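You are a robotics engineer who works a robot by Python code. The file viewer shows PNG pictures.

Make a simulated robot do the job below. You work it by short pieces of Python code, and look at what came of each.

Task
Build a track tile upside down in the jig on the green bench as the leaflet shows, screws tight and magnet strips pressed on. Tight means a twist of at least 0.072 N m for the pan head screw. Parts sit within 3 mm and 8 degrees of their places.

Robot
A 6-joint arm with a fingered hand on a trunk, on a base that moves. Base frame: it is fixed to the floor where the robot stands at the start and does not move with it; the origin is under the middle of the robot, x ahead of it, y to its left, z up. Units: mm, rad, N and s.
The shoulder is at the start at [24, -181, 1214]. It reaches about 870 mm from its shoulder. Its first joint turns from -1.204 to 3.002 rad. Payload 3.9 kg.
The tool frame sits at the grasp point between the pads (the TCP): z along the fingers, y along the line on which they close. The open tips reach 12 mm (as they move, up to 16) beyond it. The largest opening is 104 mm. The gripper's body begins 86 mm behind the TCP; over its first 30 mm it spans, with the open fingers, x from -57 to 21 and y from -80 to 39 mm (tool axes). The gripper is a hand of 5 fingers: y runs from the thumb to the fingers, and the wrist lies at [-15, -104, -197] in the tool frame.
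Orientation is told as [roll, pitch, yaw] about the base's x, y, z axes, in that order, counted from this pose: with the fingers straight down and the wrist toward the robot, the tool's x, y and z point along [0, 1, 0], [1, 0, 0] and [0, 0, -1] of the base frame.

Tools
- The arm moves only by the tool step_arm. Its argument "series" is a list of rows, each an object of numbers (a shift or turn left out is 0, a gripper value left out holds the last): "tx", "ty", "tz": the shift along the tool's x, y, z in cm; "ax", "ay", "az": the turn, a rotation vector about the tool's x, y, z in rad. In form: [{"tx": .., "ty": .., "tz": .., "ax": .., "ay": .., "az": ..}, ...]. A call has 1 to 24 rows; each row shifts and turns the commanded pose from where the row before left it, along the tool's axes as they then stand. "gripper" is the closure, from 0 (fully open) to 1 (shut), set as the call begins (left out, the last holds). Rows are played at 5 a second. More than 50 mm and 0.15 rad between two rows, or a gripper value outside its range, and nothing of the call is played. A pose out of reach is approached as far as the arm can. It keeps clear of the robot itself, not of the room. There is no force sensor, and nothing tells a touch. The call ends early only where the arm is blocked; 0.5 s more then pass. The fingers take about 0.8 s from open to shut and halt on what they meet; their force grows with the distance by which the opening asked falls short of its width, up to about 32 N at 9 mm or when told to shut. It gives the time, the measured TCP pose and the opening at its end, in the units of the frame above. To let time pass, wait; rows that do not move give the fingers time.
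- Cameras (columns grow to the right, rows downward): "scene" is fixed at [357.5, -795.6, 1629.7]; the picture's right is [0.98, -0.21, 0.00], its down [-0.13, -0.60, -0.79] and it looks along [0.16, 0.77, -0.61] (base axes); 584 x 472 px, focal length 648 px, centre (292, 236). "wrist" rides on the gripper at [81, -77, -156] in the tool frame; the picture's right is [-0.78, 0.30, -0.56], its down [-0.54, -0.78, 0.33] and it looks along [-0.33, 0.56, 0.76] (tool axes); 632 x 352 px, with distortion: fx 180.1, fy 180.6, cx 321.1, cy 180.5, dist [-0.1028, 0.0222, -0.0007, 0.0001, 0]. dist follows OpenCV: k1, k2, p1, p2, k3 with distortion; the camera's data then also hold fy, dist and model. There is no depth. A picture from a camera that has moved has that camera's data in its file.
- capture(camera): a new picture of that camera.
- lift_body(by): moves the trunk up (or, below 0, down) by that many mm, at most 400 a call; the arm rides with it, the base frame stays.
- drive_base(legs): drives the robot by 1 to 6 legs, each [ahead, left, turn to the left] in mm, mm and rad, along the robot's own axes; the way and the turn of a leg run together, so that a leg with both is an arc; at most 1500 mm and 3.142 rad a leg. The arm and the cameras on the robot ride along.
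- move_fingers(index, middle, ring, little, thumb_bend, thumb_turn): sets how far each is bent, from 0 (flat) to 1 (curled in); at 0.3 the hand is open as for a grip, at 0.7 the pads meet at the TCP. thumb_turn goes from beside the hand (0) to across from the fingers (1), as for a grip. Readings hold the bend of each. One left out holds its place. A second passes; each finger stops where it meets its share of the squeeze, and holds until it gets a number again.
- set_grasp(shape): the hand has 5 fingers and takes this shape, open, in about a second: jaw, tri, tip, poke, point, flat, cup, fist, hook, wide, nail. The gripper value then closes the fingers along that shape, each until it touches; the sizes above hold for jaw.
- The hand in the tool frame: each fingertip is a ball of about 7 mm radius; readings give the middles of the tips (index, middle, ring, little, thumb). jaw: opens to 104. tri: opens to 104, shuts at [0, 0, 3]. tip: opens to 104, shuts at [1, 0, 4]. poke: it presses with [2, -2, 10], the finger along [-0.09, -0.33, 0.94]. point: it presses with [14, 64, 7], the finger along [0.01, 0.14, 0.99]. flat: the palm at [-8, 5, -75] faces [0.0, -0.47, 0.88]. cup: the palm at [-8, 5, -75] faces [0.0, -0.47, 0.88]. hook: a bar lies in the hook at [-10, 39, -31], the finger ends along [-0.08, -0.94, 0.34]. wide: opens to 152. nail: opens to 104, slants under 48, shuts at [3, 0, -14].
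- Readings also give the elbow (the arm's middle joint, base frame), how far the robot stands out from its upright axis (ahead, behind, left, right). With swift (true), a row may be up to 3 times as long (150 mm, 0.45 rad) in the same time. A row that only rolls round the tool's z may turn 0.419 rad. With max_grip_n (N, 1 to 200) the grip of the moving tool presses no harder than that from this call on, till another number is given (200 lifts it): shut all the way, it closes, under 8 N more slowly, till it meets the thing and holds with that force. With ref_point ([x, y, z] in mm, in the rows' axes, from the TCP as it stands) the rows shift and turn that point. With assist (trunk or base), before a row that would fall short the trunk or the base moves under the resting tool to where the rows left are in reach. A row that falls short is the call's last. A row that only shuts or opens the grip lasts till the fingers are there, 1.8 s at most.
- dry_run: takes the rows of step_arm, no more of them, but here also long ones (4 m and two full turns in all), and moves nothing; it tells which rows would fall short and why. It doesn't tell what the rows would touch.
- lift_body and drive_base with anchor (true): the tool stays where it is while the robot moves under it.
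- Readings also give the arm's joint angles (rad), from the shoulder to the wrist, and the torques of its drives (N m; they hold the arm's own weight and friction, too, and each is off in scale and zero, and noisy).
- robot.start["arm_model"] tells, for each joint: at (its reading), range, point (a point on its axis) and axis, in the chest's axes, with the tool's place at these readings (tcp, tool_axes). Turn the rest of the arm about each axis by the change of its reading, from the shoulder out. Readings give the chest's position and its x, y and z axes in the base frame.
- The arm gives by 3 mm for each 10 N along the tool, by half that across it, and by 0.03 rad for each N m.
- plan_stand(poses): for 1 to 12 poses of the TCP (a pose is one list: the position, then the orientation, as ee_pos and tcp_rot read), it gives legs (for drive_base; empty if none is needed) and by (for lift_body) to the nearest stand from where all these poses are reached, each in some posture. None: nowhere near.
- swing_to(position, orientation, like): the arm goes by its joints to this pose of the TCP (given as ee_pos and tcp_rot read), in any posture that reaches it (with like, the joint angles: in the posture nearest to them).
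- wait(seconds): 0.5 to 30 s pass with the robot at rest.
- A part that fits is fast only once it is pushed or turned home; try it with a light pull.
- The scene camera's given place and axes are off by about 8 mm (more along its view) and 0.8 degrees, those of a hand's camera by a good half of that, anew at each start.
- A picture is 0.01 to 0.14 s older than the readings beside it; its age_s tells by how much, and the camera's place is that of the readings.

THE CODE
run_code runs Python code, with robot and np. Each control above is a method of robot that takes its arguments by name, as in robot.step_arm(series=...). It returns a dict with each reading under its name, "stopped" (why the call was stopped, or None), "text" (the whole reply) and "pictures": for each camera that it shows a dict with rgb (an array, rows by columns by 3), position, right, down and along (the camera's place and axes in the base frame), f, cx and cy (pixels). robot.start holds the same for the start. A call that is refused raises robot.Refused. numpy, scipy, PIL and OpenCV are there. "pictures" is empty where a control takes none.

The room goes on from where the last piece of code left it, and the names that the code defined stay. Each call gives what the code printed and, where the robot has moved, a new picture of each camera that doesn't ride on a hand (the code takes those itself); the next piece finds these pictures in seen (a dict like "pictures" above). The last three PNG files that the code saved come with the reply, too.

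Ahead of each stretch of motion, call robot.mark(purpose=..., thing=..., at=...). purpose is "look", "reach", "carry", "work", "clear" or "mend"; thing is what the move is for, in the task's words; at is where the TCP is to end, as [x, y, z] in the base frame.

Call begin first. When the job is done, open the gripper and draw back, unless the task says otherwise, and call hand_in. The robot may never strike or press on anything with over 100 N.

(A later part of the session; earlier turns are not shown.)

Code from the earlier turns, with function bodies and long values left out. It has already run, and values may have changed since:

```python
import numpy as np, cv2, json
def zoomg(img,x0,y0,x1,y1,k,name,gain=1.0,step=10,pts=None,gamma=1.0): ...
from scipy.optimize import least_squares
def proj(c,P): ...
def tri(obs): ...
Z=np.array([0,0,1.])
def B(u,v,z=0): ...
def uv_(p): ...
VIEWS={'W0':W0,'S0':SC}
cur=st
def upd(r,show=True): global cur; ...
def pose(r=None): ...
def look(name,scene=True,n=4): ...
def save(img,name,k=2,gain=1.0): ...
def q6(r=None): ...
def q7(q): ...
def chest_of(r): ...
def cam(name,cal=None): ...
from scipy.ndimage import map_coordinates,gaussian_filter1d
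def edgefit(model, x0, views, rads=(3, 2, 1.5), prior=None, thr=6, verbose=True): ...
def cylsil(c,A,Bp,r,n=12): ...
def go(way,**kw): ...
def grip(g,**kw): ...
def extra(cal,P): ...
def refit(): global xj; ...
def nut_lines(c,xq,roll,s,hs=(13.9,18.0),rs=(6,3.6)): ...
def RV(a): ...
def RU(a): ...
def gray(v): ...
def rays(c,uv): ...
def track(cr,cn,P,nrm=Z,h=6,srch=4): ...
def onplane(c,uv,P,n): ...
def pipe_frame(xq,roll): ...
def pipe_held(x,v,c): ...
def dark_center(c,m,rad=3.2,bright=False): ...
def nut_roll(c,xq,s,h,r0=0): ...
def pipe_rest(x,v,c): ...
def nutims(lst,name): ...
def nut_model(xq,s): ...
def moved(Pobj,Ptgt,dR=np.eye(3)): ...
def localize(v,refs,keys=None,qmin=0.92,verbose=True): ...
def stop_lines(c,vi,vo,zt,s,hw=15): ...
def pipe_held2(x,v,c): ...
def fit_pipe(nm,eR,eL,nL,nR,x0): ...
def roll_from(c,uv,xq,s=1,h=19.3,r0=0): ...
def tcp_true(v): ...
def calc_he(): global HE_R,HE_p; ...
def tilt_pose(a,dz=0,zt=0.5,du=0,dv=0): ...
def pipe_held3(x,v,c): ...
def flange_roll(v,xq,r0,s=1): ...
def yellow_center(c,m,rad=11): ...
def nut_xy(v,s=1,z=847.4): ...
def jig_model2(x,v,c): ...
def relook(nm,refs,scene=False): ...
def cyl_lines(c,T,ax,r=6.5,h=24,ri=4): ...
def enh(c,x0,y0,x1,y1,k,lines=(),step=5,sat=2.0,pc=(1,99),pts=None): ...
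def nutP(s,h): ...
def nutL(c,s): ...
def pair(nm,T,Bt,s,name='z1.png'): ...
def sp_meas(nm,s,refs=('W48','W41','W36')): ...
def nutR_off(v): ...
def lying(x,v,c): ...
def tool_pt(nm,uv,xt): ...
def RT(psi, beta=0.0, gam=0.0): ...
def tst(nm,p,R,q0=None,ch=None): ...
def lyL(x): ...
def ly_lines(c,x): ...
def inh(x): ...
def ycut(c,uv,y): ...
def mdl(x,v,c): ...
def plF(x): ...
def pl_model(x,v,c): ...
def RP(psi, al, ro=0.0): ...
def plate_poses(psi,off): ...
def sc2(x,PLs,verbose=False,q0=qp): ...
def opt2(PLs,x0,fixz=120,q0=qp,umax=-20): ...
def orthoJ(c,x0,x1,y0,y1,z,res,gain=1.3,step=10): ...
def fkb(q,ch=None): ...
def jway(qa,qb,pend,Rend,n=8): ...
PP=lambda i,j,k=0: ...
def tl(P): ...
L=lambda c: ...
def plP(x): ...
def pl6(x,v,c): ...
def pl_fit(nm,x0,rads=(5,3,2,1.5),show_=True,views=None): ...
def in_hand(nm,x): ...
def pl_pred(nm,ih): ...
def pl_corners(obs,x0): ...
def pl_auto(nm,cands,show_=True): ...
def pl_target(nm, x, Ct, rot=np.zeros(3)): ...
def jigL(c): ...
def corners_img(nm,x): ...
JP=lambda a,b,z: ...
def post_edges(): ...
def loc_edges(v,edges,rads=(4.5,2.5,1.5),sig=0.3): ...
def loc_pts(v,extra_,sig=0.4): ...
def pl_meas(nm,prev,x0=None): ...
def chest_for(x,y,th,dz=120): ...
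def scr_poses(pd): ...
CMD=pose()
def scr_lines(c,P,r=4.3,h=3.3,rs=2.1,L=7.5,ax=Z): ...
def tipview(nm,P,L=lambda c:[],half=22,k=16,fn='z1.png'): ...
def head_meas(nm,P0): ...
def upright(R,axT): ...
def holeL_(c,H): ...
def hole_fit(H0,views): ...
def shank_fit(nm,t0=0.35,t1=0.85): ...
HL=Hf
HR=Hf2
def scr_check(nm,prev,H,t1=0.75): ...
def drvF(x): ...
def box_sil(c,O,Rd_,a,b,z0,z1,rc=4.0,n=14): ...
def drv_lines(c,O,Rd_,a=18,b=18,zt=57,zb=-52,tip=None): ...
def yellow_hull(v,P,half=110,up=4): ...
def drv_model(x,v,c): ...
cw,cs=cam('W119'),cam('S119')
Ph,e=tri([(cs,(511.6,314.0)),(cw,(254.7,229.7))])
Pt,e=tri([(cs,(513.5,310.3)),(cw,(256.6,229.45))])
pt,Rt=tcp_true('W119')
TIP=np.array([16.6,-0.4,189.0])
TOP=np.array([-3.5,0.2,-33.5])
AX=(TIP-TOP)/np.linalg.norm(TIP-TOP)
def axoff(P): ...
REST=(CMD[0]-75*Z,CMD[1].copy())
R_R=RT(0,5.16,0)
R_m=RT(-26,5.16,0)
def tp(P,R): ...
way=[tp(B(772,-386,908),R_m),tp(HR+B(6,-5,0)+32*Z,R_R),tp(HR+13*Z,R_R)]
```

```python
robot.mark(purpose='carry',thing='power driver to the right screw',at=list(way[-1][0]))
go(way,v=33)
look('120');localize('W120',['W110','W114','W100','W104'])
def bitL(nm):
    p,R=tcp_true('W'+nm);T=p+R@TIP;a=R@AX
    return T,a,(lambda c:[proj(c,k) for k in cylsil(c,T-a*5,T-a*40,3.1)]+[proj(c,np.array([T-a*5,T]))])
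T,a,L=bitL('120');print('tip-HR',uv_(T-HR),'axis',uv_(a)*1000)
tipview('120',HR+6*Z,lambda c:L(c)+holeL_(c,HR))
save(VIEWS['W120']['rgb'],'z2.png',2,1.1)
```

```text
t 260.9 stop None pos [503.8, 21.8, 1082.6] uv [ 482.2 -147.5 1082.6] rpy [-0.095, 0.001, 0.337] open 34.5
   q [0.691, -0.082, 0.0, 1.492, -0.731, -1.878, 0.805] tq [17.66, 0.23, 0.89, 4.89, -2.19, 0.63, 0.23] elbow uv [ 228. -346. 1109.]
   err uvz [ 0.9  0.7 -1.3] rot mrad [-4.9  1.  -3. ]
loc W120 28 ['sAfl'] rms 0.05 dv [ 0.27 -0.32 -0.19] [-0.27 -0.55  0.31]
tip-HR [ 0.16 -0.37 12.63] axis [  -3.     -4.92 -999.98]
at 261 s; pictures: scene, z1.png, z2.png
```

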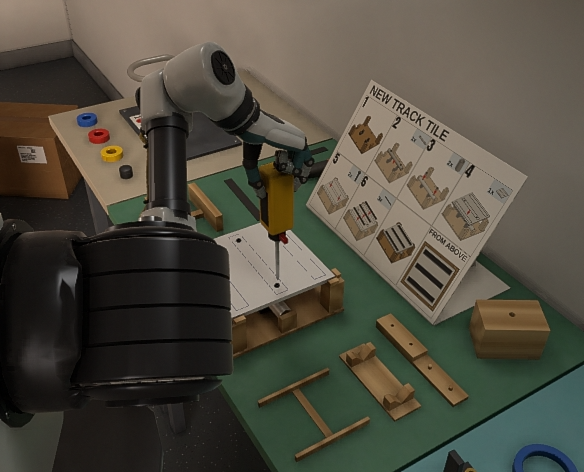

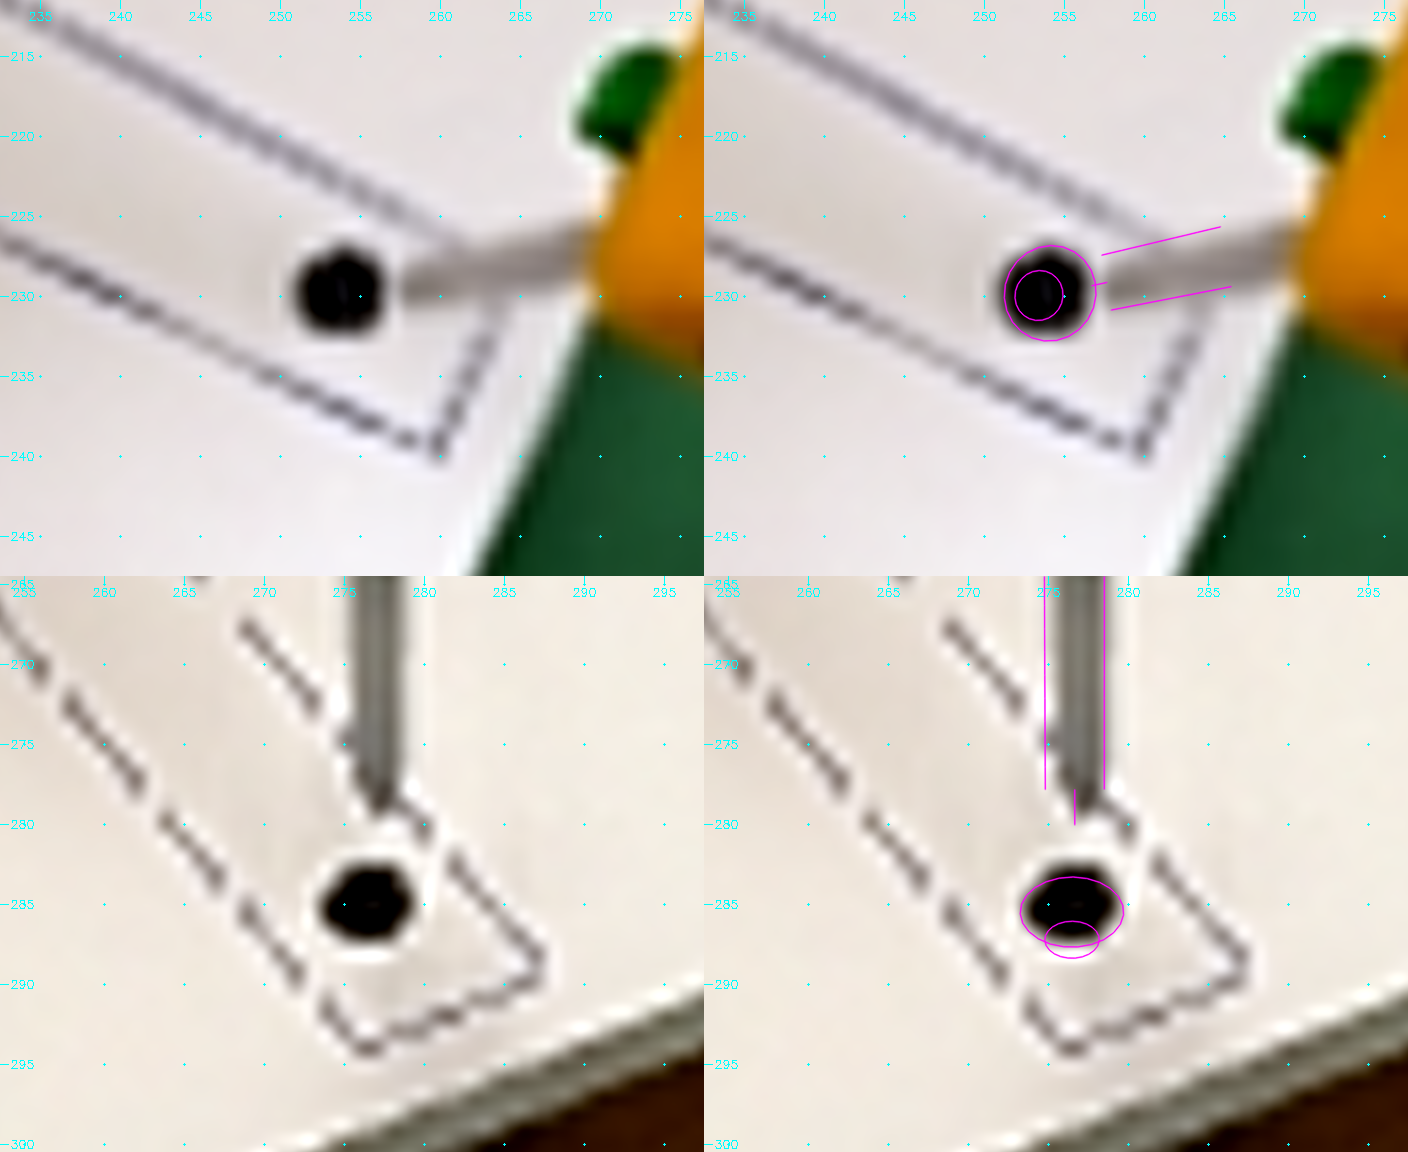

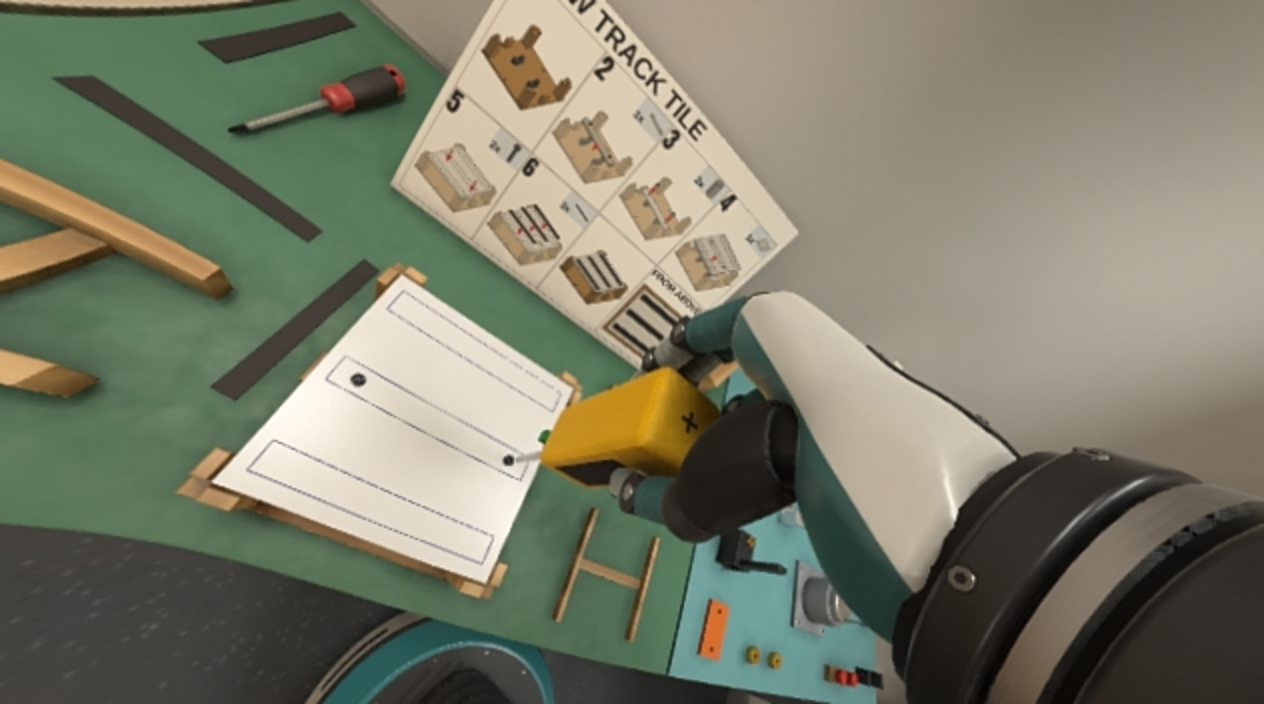

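```python
def blobc(c,P,r=5):
    m=proj(c,P)[0];x0,y0=int(round(m[0])),int(round(m[1]))
    g=np.asarray(c['rgb'],float).mean(2)[y0-r:y0+r+1,x0-r:x0+r+1]
    yy,xx=np.mgrid[-r:r+1,-r:r+1];rr=np.hypot(xx+x0-m[0],yy+y0-m[1])
    bg=np.median(g[(rr>r-1)]);lo=g.min()
    w=np.clip((bg-g)/(bg-lo),0,1)*(rr<r-0.9);w=np.clip((w-0.15)/0.7,0,1)
    return np.array([(w*xx).sum()/w.sum()+x0,(w*yy).sum()/w.sum()+y0]),w.sum()
def bit_fit(nm,s0=8,s1=40):
    p,R=tcp_true('W'+nm);T=p+R@TIP;a=R@AX
    def model(x,v,c):
        TT=T+B(x[0],x[1],0);return cylsil(c,TT-a*s0,TT-a*s1,x[2],n=16)
    x=edgefit(model,[0,0,2.8],['W'+nm,'S'+nm],rads=(1.5,1.2,1.0),prior=[3,3,0.5],thr=4)
    return T+B(x[0],x[1],0),a,x
Tb,a,x=bit_fit('120');print(x)
cw,cs=cam('W120'),cam('S120')
for H in(HR,HL):
    b1,b2=blobc(cw,H),blobc(cs,H);print(b1,proj(cw,H),b2,proj(cs,H))
    P,e=tri([(cw,b1[0]),(cs,b2[0])]);print(uv_(P-H),e)
print('tip-HR',uv_(Tb-HR))
```

```text
W120 ['-0.01(16)', '0.01(14)']
S120 ['-0.03(16)', '-0.00(16)']
[-0.01 -1.34  2.75]
(array([253.91, 229.79]), np.float64(22.80774134145478)) [[254.13 229.79]] (array([276.51, 285.  ]), np.float64(20.034823453190803)) [[276.47 285.47]]
[0.01 0.44 0.56] [array([ 0.12, -0.13]), array([-0.17,  0.07])]
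(array([178.73, 189.51]), np.float64(34.41803724344162)) [[178.98 189.45]] (array([238.16, 240.04]), np.float64(16.07298092818838)) [[238.04 240.49]]
[-0.12 -0.02  0.99] [array([ 0.22, -0.15]), array([-0.2 ,  0.05])]
tip-HR [ 0.16 -1.71 12.63]
at 261 s; pictures: none, as the robot has not moved
```

```python
P1=CMD[0]+B(-0.15,1.8,0)
robot.mark(purpose='work',thing='tighten the right screw with the power driver',at=list(P1-19*Z))
go([(P1-4*Z,CMD[1]),(P1-9.5*Z,CMD[1])],v=4,blend=2)
look('121');localize('W121',['W120','W114'])
Tb,a,x=bit_fit('121',9,40);print(x,'tip-HR',uv_(Tb-HR),uv_(a)*1000)
T,a,L=bitL('121')
tipview('121',HR+6*Z,lambda c:L(c)+holeL_(c,HR))
```

```text
t 262.2 stop None pos [501.8, 22.9, 1074.0] uv [ 480.7 -145.8 1074. ] rpy [-0.095, 0.001, 0.337] open 34.5
   q [0.677, -0.084, 0.0, 1.482, -0.728, -1.861, 0.822] tq [17.58, 0.91, 0.93, 5.04, -2.02, 0.65, 0.19] elbow uv [ 228. -347. 1102.]
   err uvz [-0.5  0.6 -0.4] rot mrad [-4.9  1.  -3. ]
loc W121 28 ['sAfl'] rms 0.04 dv [-0.06 -0.51  0.12] [-0.84 -1.35  0.29]
W121 ['-0.01(15)', '0.03(15)']
S121 ['-0.02(15)', '0.02(16)']
[-0.15 -1.51  2.87] tip-HR [-0.65 -0.52  3.57] [  -3.18   -4.58 -999.98]
at 262 s; pictures: scene, z1.png
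```

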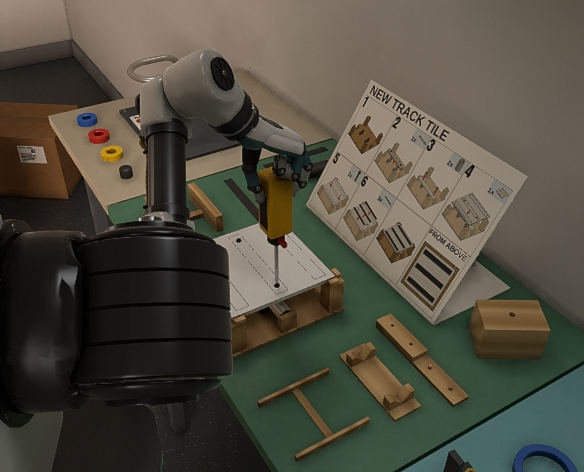

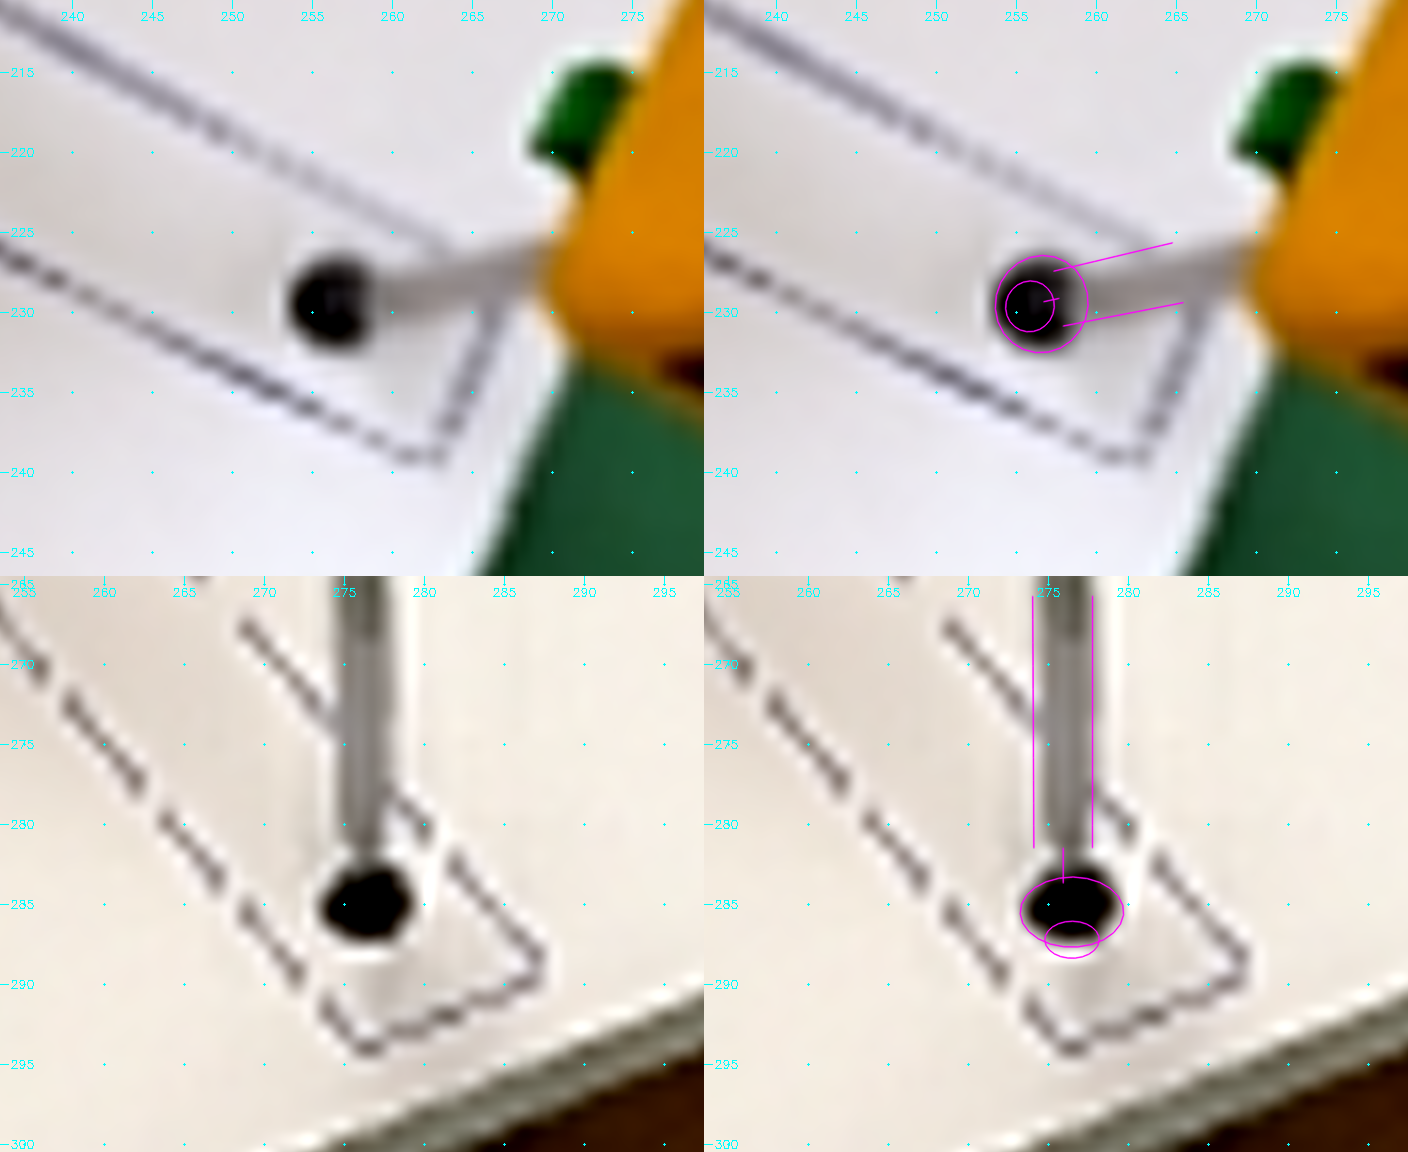

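```python
def shift2(a,b,box,srch=6):
    x0,y0,x1,y1=box
    A=np.asarray(a['rgb'],np.float32);Bm=np.asarray(b['rgb'],np.float32)
    yy,xx=np.mgrid[y0:y1,x0:x1].astype(float)
    Ag=[cv2.GaussianBlur(A[...,k],(0,0),0.7) for k in range(3)];Bg=[cv2.GaussianBlur(Bm[...,k],(0,0),0.7) for k in range(3)]
    t=np.stack([g[y0:y1,x0:x1] for g in Ag]);t=t-t.mean();t/=np.linalg.norm(t)
    def f(d):
        s=np.stack([map_coordinates(g,[yy+d[1],xx+d[0]],order=3) for g in Bg]);s=s-s.mean();return (s/np.linalg.norm(s)-t).ravel()
    r=cv2.matchTemplate(Bm[y0-srch:y1+srch,x0-srch:x1+srch],A[y0:y1,x0:x1],cv2.TM_CCOEFF_NORMED);j,i=np.unravel_index(r.argmax(),r.shape)
    s=least_squares(f,[i-srch+0.01,j-srch+0.01],diff_step=None,x_scale=1);return s.x.round(2),round(1-s.cost,3)
def force(tq,tq0):
    q=q6();ch=chest_of(cur);J=[]
    p0,R0=fkb(q,ch)[:2]
    for i in range(6):
        d=np.zeros(6);d[i]=1e-4;p1,R1=fkb(q+d,ch)[:2];J.append(((p1+R1@TIP)-(p0+R0@TIP))/1e-4/1000)
    J=np.array(J);dt=(np.array(tq)-np.array(tq0))[[0,1,3,4,5,6]]
    return uv_(-np.linalg.lstsq(J,dt,rcond=None)[0]),J[:,2]
def drvstate(nm,ref,H,boxS):
    localize('W'+nm,['W'+ref,'W114'],verbose=False)
    T,a,L=bitL(nm);print('tip(rigid)-H',uv_(T-H),'axis',uv_(a)*1000)
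    print('plus',shift2(VIEWS['W'+ref],VIEWS['W'+nm],(339,204,351,218),3),'nose',shift2(VIEWS['W'+ref],VIEWS['W'+nm],(272,226,290,237),3),'scene body',shift2(VIEWS['S'+ref],VIEWS['S'+nm],boxS,8))
    print('F',force(cur['joint torques'],VIEWS['W'+ref]['read']['joint torques']))
go([(CMD[0]+B(0.5,0.5,-4.5),CMD[1])],n=4)
look('122')
boxR=(266,228,290,250)
drvstate('122','121',HR,boxR)
T,a,L=bitL('122')
tipview('122',HR+6*Z,lambda c:L(c)+holeL_(c,HR))
```

```text
t 263.2 stop None pos [503.7, 24.1, 1068.7] uv [ 482.9 -145.3 1068.7] rpy [-0.095, 0.001, 0.337] open 34.5
   q [0.67, -0.084, 0.0, 1.475, -0.726, -1.85, 0.829] tq [17.4, 1.09, 0.78, 5.43, -2.13, 0.57, 0.2] elbow uv [ 225. -350. 1099.]
   err uvz [ 1.2  0.6 -1.2] rot mrad [-4.9  1.  -3. ]
tip(rigid)-H [ 0.29  1.57 -2.14] axis [   0.29   -4.37 -999.99]
plus (array([0.02, 0.1 ]), np.float32(1.0)) nose (array([ 0.79, -0.03]), np.float32(0.997)) scene body (array([0.18, 2.  ]), np.float32(0.997))
F (array([ 0.  ,  0.4 , -0.36]), array([ 0.52,  0.09,  0.28, -0.12,  0.06,  0.  ]))
at 263 s; pictures: scene, z1.png
```

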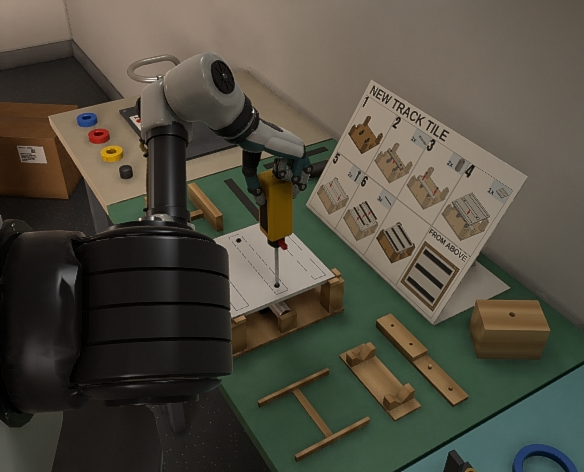

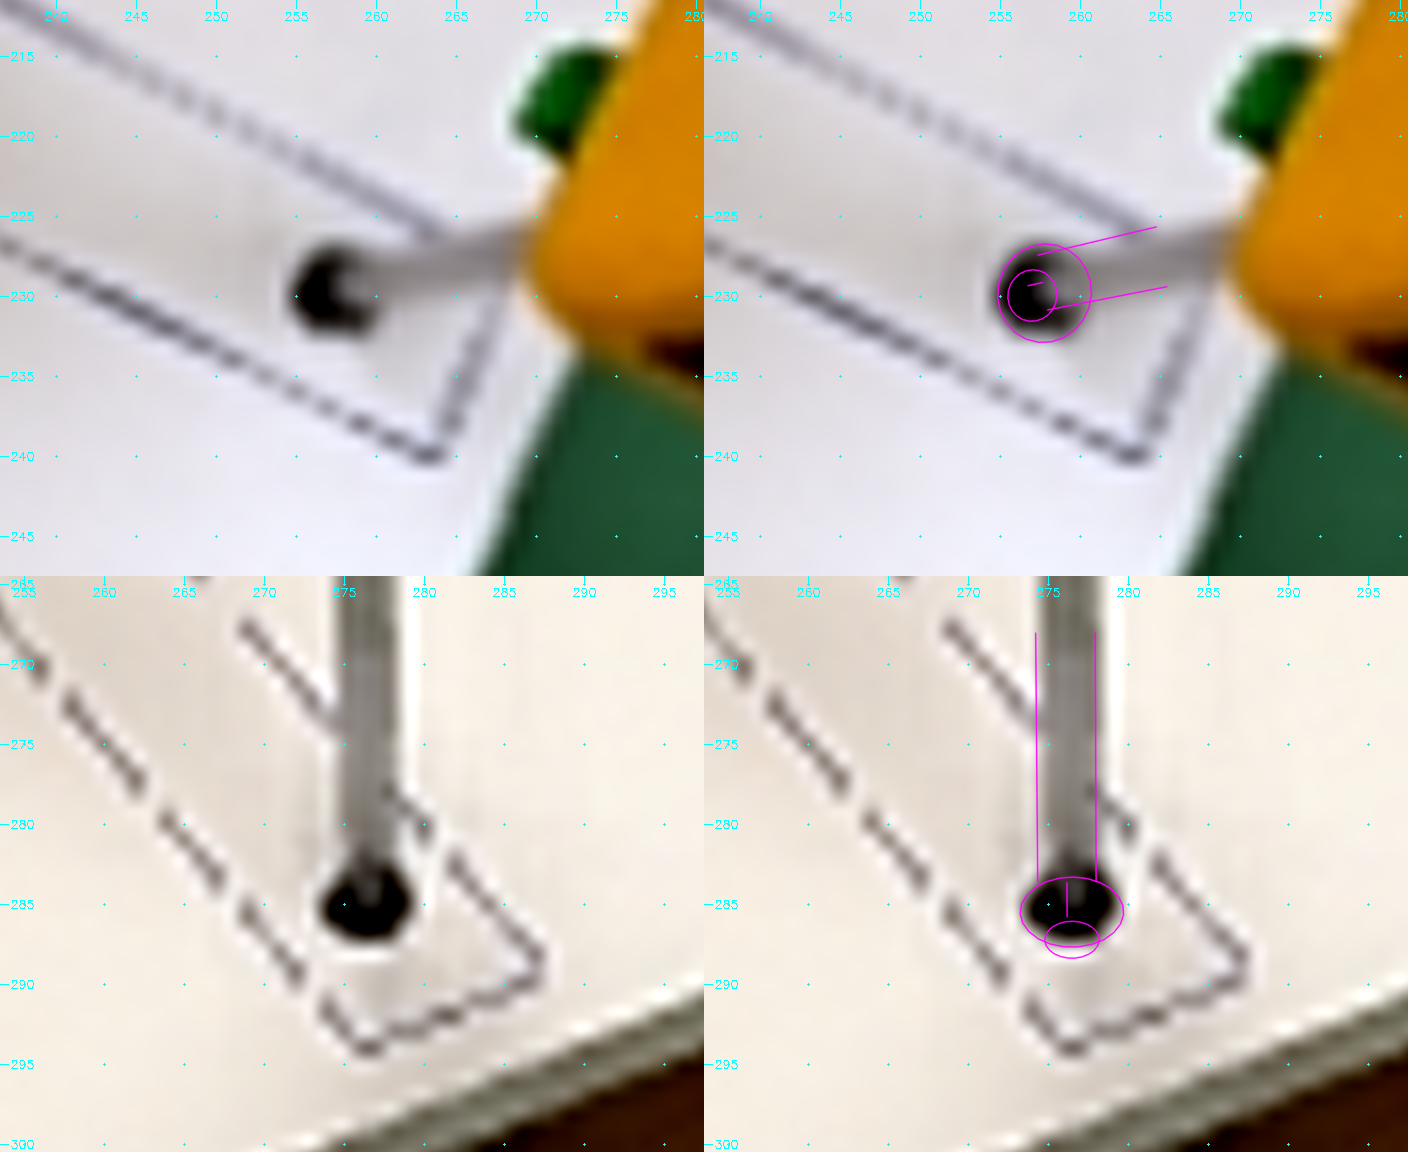

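```python
go([(CMD[0]+B(0,0,-3),CMD[1])],n=3,hold=3)
look('123')
drvstate('123','121',HR,boxR)
T,a,L=bitL('123')
tipview('123',HR+6*Z,lambda c:L(c)+holeL_(c,HR))
print(cur['text'])
```

```text
t 264.4 stop None pos [503.6, 23.1, 1068.7] uv [ 482.5 -146.2 1068.7] rpy [-0.093, -0.001, 0.337] open 34.5
   q [0.67, -0.082, 0.0, 1.473, -0.724, -1.848, 0.833] tq [15.68, 0.65, 0.72, 4.5, -1.5, 0.25, 0.16] elbow uv [ 225. -350. 1099.]
   err uvz [ 0.8 -0.3  1.8] rot mrad [-2.9 -1.  -3. ]
tip(rigid)-H [ 0.53  1.25 -2.09] axis [  -2.59   -3.7  -999.99]
plus (array([0.24, 0.04]), np.float32(0.999)) nose (array([ 0.82, -0.02]), np.float32(0.997)) scene body (array([0.23, 2.25]), np.float32(0.996))
F (array([0.34, 0.37, 2.88]), array([ 0.52,  0.09,  0.28, -0.12,  0.06,  0.  ]))
time: 264.4
ee_pos: [503.6, 23.1, 1068.7]
tcp_rot: [-0.093, -0.001, 0.337]
opening: 34.5
shape: tri
bend: [0.56, 0.57, 1.0, 1.0, 0.55, 1.0]
fingertips: [[9.5, 25.5, 4.7], [-8.1, 25.0, 3.2], [-24.7, -3.9, -66.3], [-36.9, -5.4, -69.5], [0.3, -25.6, 3.2]]
joint angles: [0.67, -0.082, 0.0, 1.473, -0.724, -1.848, 0.833]
joint torques: [15.68, 0.65, 0.72, 4.5, -1.5, 0.25, 0.16]
elbow: [328.8, -254.8, 1098.7]
joints allow a turn about the tool's z of: [0.524, -2.269]
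trunk travel left (down, up): [-440.0, 17.0]
robot x, y, heading: [151.8, -477.0, 1.464]
stands out: [577.0, 325.0, 284.0, 359.0]
chest position: [151.7, -503.8, 1338.0]
chest axes: [[0.1037, 0.9946, -0.0026], [-0.9946, 0.1037, 0.0019], [0.0021, 0.0023, 1.0]]
at 264 s; pictures: scene, z1.png
```

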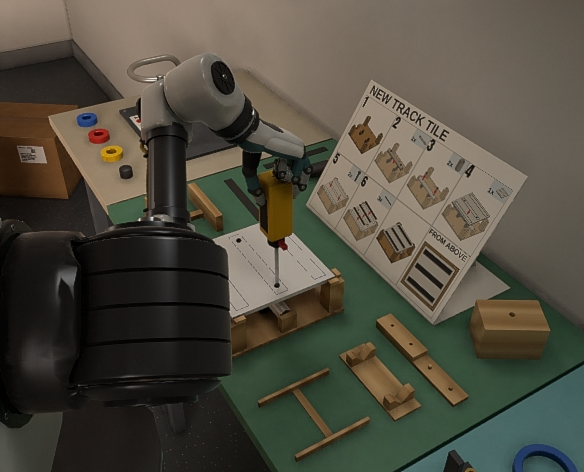

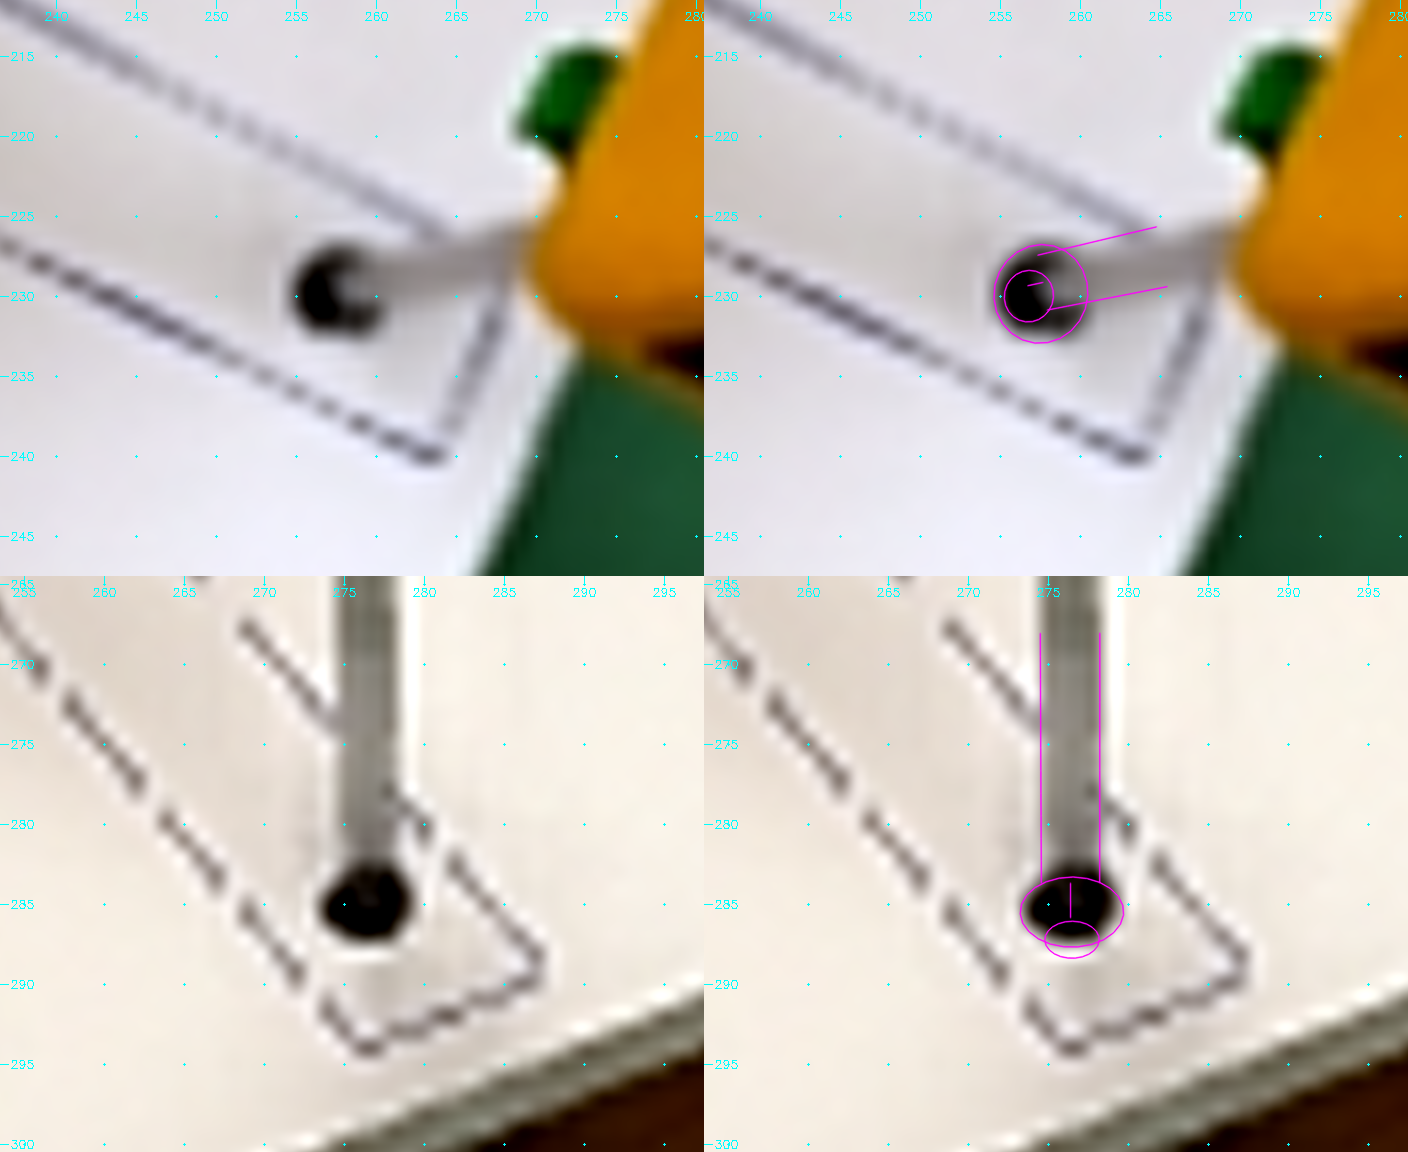

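```python
go([(CMD[0]+B(0,0,-2.5),CMD[1])],n=3,hold=5)
look('124')
drvstate('124','121',HR,boxR)
T,a,L=bitL('124')
tipview('124',HR+6*Z,lambda c:L(c)+holeL_(c,HR))
print('plate shift scene',shift2(VIEWS['S121'],VIEWS['S124'],(230,228,256,252),3),'pipe',shift2(VIEWS['S121'],VIEWS['S124'],(274,302,294,320),3))
```

```text
t 266.1 stop None pos [502.7, 23.1, 1068.2] uv [ 481.6 -145.9 1068.2] rpy [-0.093, -0.001, 0.337] open 34.7
   q [0.668, -0.082, 0.0, 1.471, -0.723, -1.843, 0.834] tq [13.69, 0.01, 1.1, 3.74, -0.97, 0.09, 0.16] elbow uv [ 227. -350. 1099.]
   err uvz [-0.1  0.   3.8] rot mrad [-2.9 -1.  -3. ]
tip(rigid)-H [ 1.02  1.6  -2.94] axis [   -0.72    -2.46 -1000.  ]
plus (array([ 0.57, -0.05]), np.float32(0.999)) nose (array([0.95, 0.07]), np.float32(0.997)) scene body (array([0.4 , 2.56]), np.float32(0.996))
F (array([0.62, 0.08, 6.53]), array([ 0.52,  0.09,  0.29, -0.12,  0.06,  0.01]))
plate shift scene (array([-0.01, -0.  ]), np.float32(1.0)) pipe (array([-0.03,  0.  ]), np.float32(0.999))
at 267 s; pictures: scene, z1.png
```

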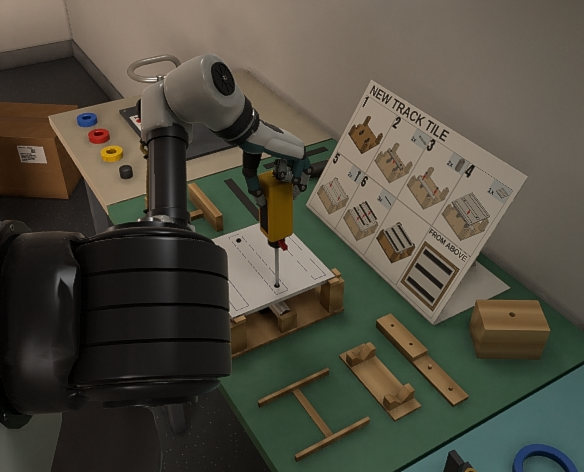

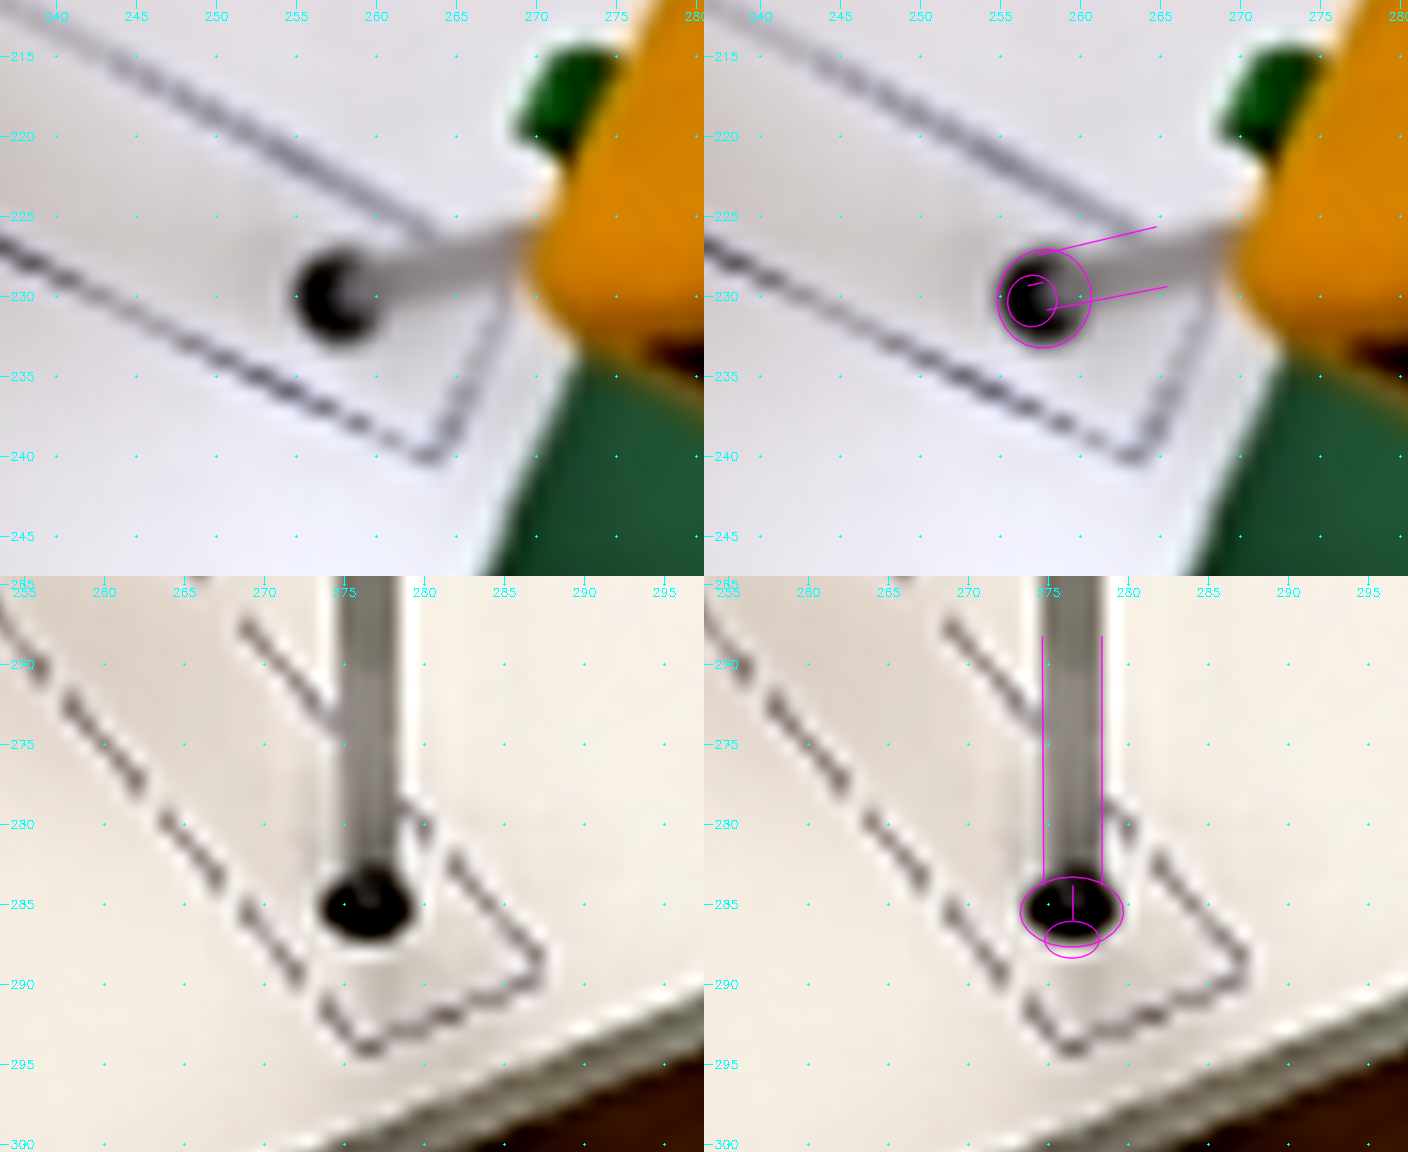

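```python
r=robot.wait(seconds=2.0);upd(r)
look('125')
drvstate('125','121',HR,boxR)
T,a,L=bitL('125')
tipview('125',HR+6*Z,lambda c:L(c)+holeL_(c,HR))
```

```text
t 271.4 stop None pos [502.5, 23.5, 1066.5] uv [ 481.6 -145.4 1066.5] rpy [-0.093, -0.001, 0.337] open 34.4
   q [0.667, -0.082, 0.0, 1.471, -0.723, -1.843, 0.834] tq [14.56, -0.29, 0.96, 3.83, -1.14, 0.16, 0.13] elbow uv [ 227. -350. 1099.]
tip(rigid)-H [ 0.87  1.   -4.58] axis [    0.26    -3.01 -1000.  ]
plus (array([ 0.57, -0.03]), np.float32(0.999)) nose (array([ 0.96, -0.01]), np.float32(0.997)) scene body (array([0.27, 3.22]), np.float32(0.996))
F (array([ 1.1 , -0.12,  5.11]), array([ 0.52,  0.09,  0.28, -0.12,  0.06,  0.  ]))
at 272 s; pictures: scene, z1.png
```

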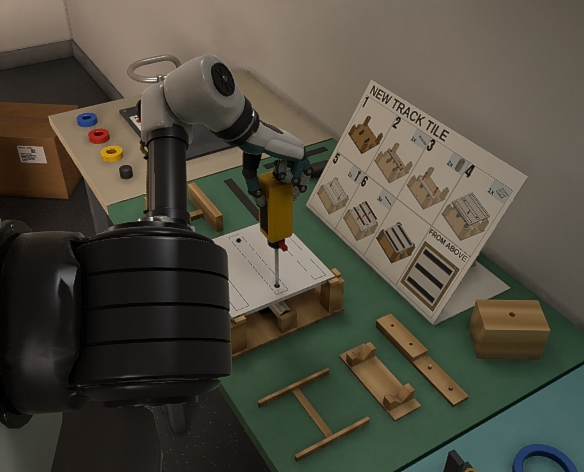

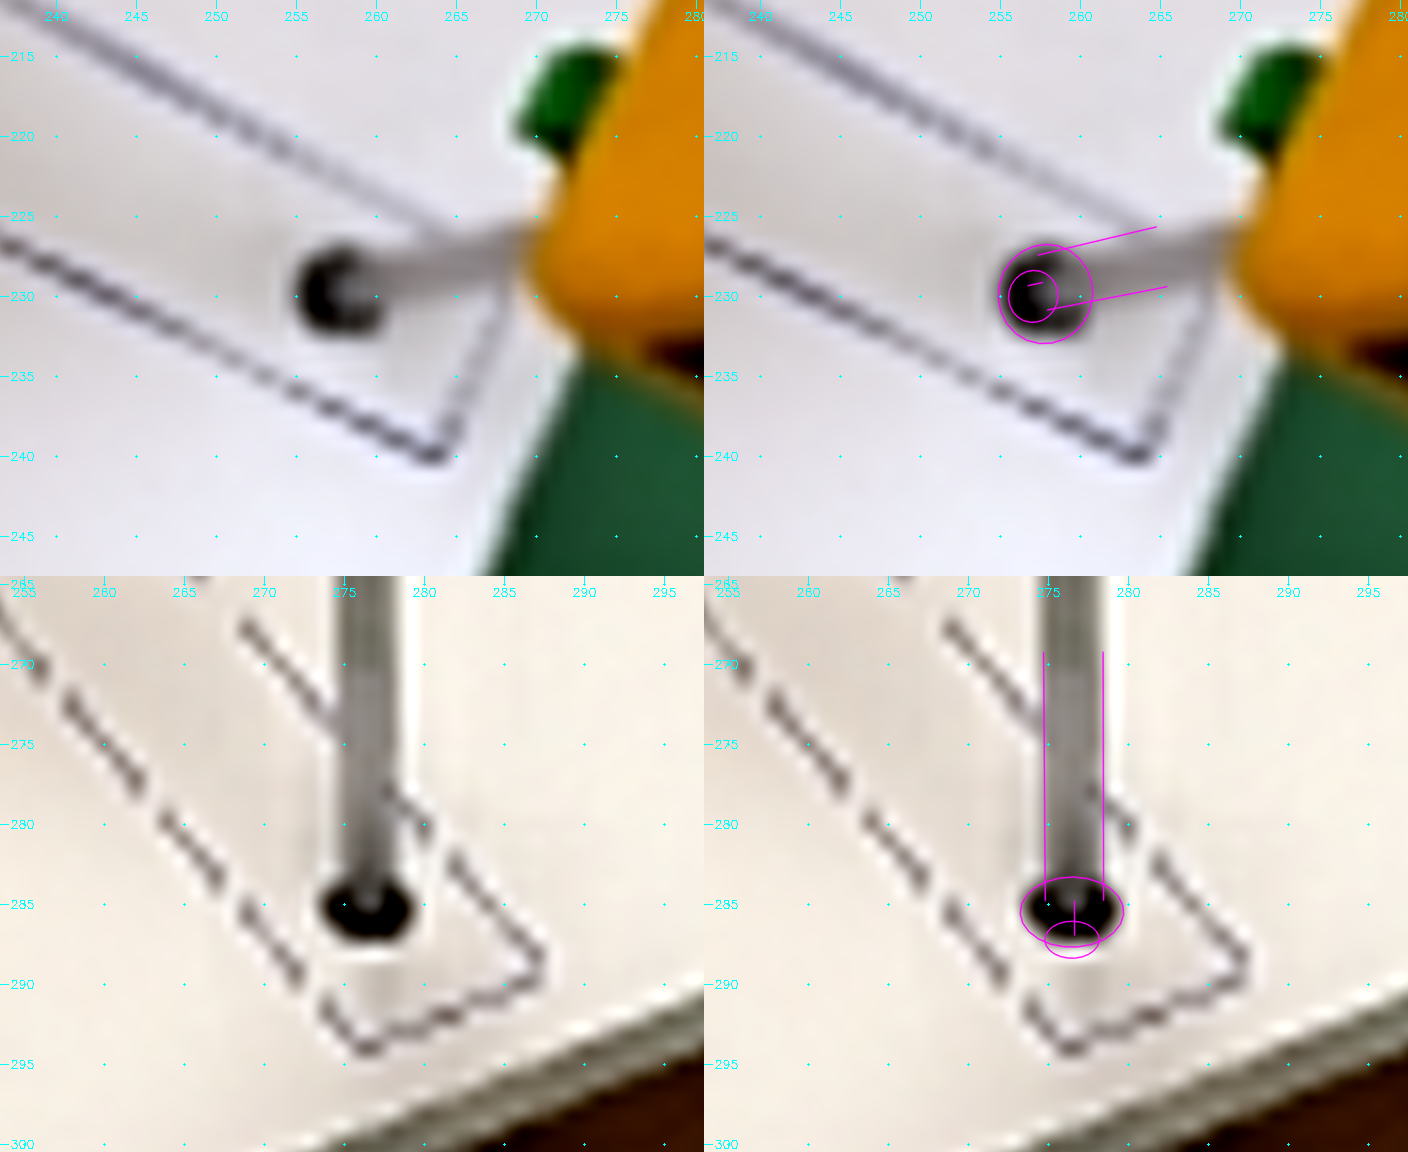

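```python
go([(CMD[0]+B(0,0,-3),CMD[1])],n=3,hold=10)
look('126')
drvstate('126','121',HR,boxR)
T,a,L=bitL('126')
tipview('126',HR+6*Z,lambda c:L(c)+holeL_(c,HR))
print('plate shift scene',shift2(VIEWS['S121'],VIEWS['S126'],(230,228,256,252),3),'pipe',shift2(VIEWS['S121'],VIEWS['S126'],(274,302,294,320),3))
```

```text
t 277.4 stop None pos [502.0, 25.0, 1064.5] uv [ 481.6 -143.8 1064.5] rpy [-0.093, -0.001, 0.337] open 34.4
   q [0.665, -0.082, 0.0, 1.468, -0.721, -1.838, 0.84] tq [13.74, -0.41, 0.93, 3.61, -0.91, 0.1, 0.12] elbow uv [ 226. -352. 1096.]
   err uvz [-0.1  2.   3.1] rot mrad [-2.9 -1.  -3. ]
tip(rigid)-H [ 0.85  1.58 -5.96] axis [   -0.79    -2.73 -1000.  ]
plus (array([ 0.67, -0.16]), np.float32(0.999)) nose (array([1.43, 0.11]), np.float32(0.994)) scene body (array([0.26, 4.01]), np.float32(0.996))
F (array([ 1.08, -0.17,  6.53]), array([ 0.52,  0.09,  0.29, -0.12,  0.06,  0.01]))
plate shift scene (array([-0.02, -0.01]), np.float32(0.997)) pipe (array([-0.01,  0.  ]), np.float32(0.998))
at 278 s; pictures: scene, z1.png
```

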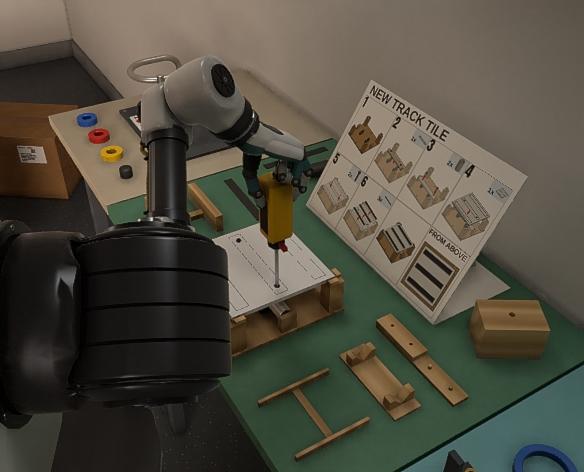

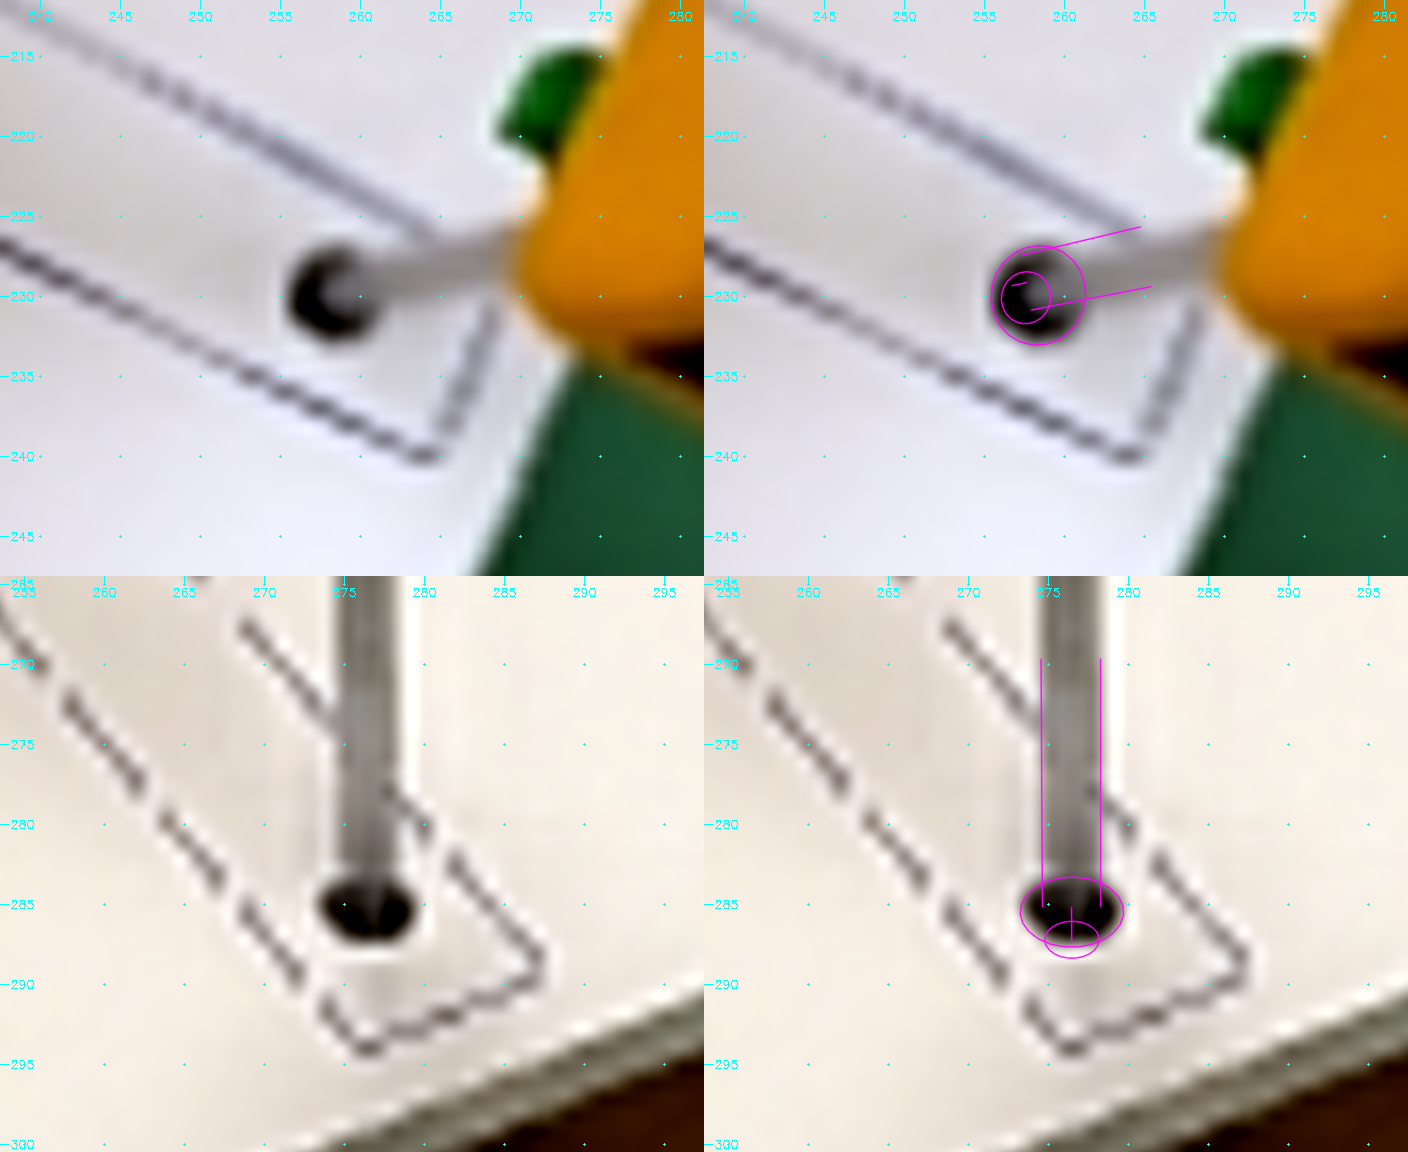

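```python
go([(CMD[0]+B(-0.3,-0.3,-2.5),CMD[1])],n=2,hold=10)
look('127')
drvstate('127','121',HR,boxR)
T,a,L=bitL('127')
tipview('127',HR+6*Z,lambda c:L(c)+holeL_(c,HR))
print('plate shift scene',shift2(VIEWS['S121'],VIEWS['S127'],(230,228,256,252),3),'pipe',shift2(VIEWS['S121'],VIEWS['S127'],(274,302,294,320),3))
```

```text
t 283.3 stop None pos [502.1, 23.4, 1063.2] uv [ 481.2 -145.4 1063.2] rpy [-0.091, -0.002, 0.342] open 34.6
   q [0.658, -0.084, 0.0, 1.473, -0.721, -1.834, 0.836] tq [13.14, 0.34, 0.96, 2.86, -0.68, -0.02, 0.2] elbow uv [ 224. -355. 1093.]
   err uvz [-0.2  0.8  4.3] rot mrad [-0.9 -2.   2. ]
tip(rigid)-H [-0.59  1.96 -7.1 ] axis [   -0.38    -1.27 -1000.  ]
plus (array([0.93, 0.33]), np.float32(0.997)) nose (array([2.25, 1.34]), np.float32(0.997)) scene body (array([-0.13,  3.92]), np.float32(0.981))
F (array([0.  , 0.09, 8.33]), array([ 0.52,  0.09,  0.29, -0.13,  0.06,  0.01]))
plate shift scene (array([-0.,  0.]), np.float32(0.998)) pipe (array([-0.1 , -0.03]), np.float32(0.997))
at 284 s; pictures: scene, z1.png
```

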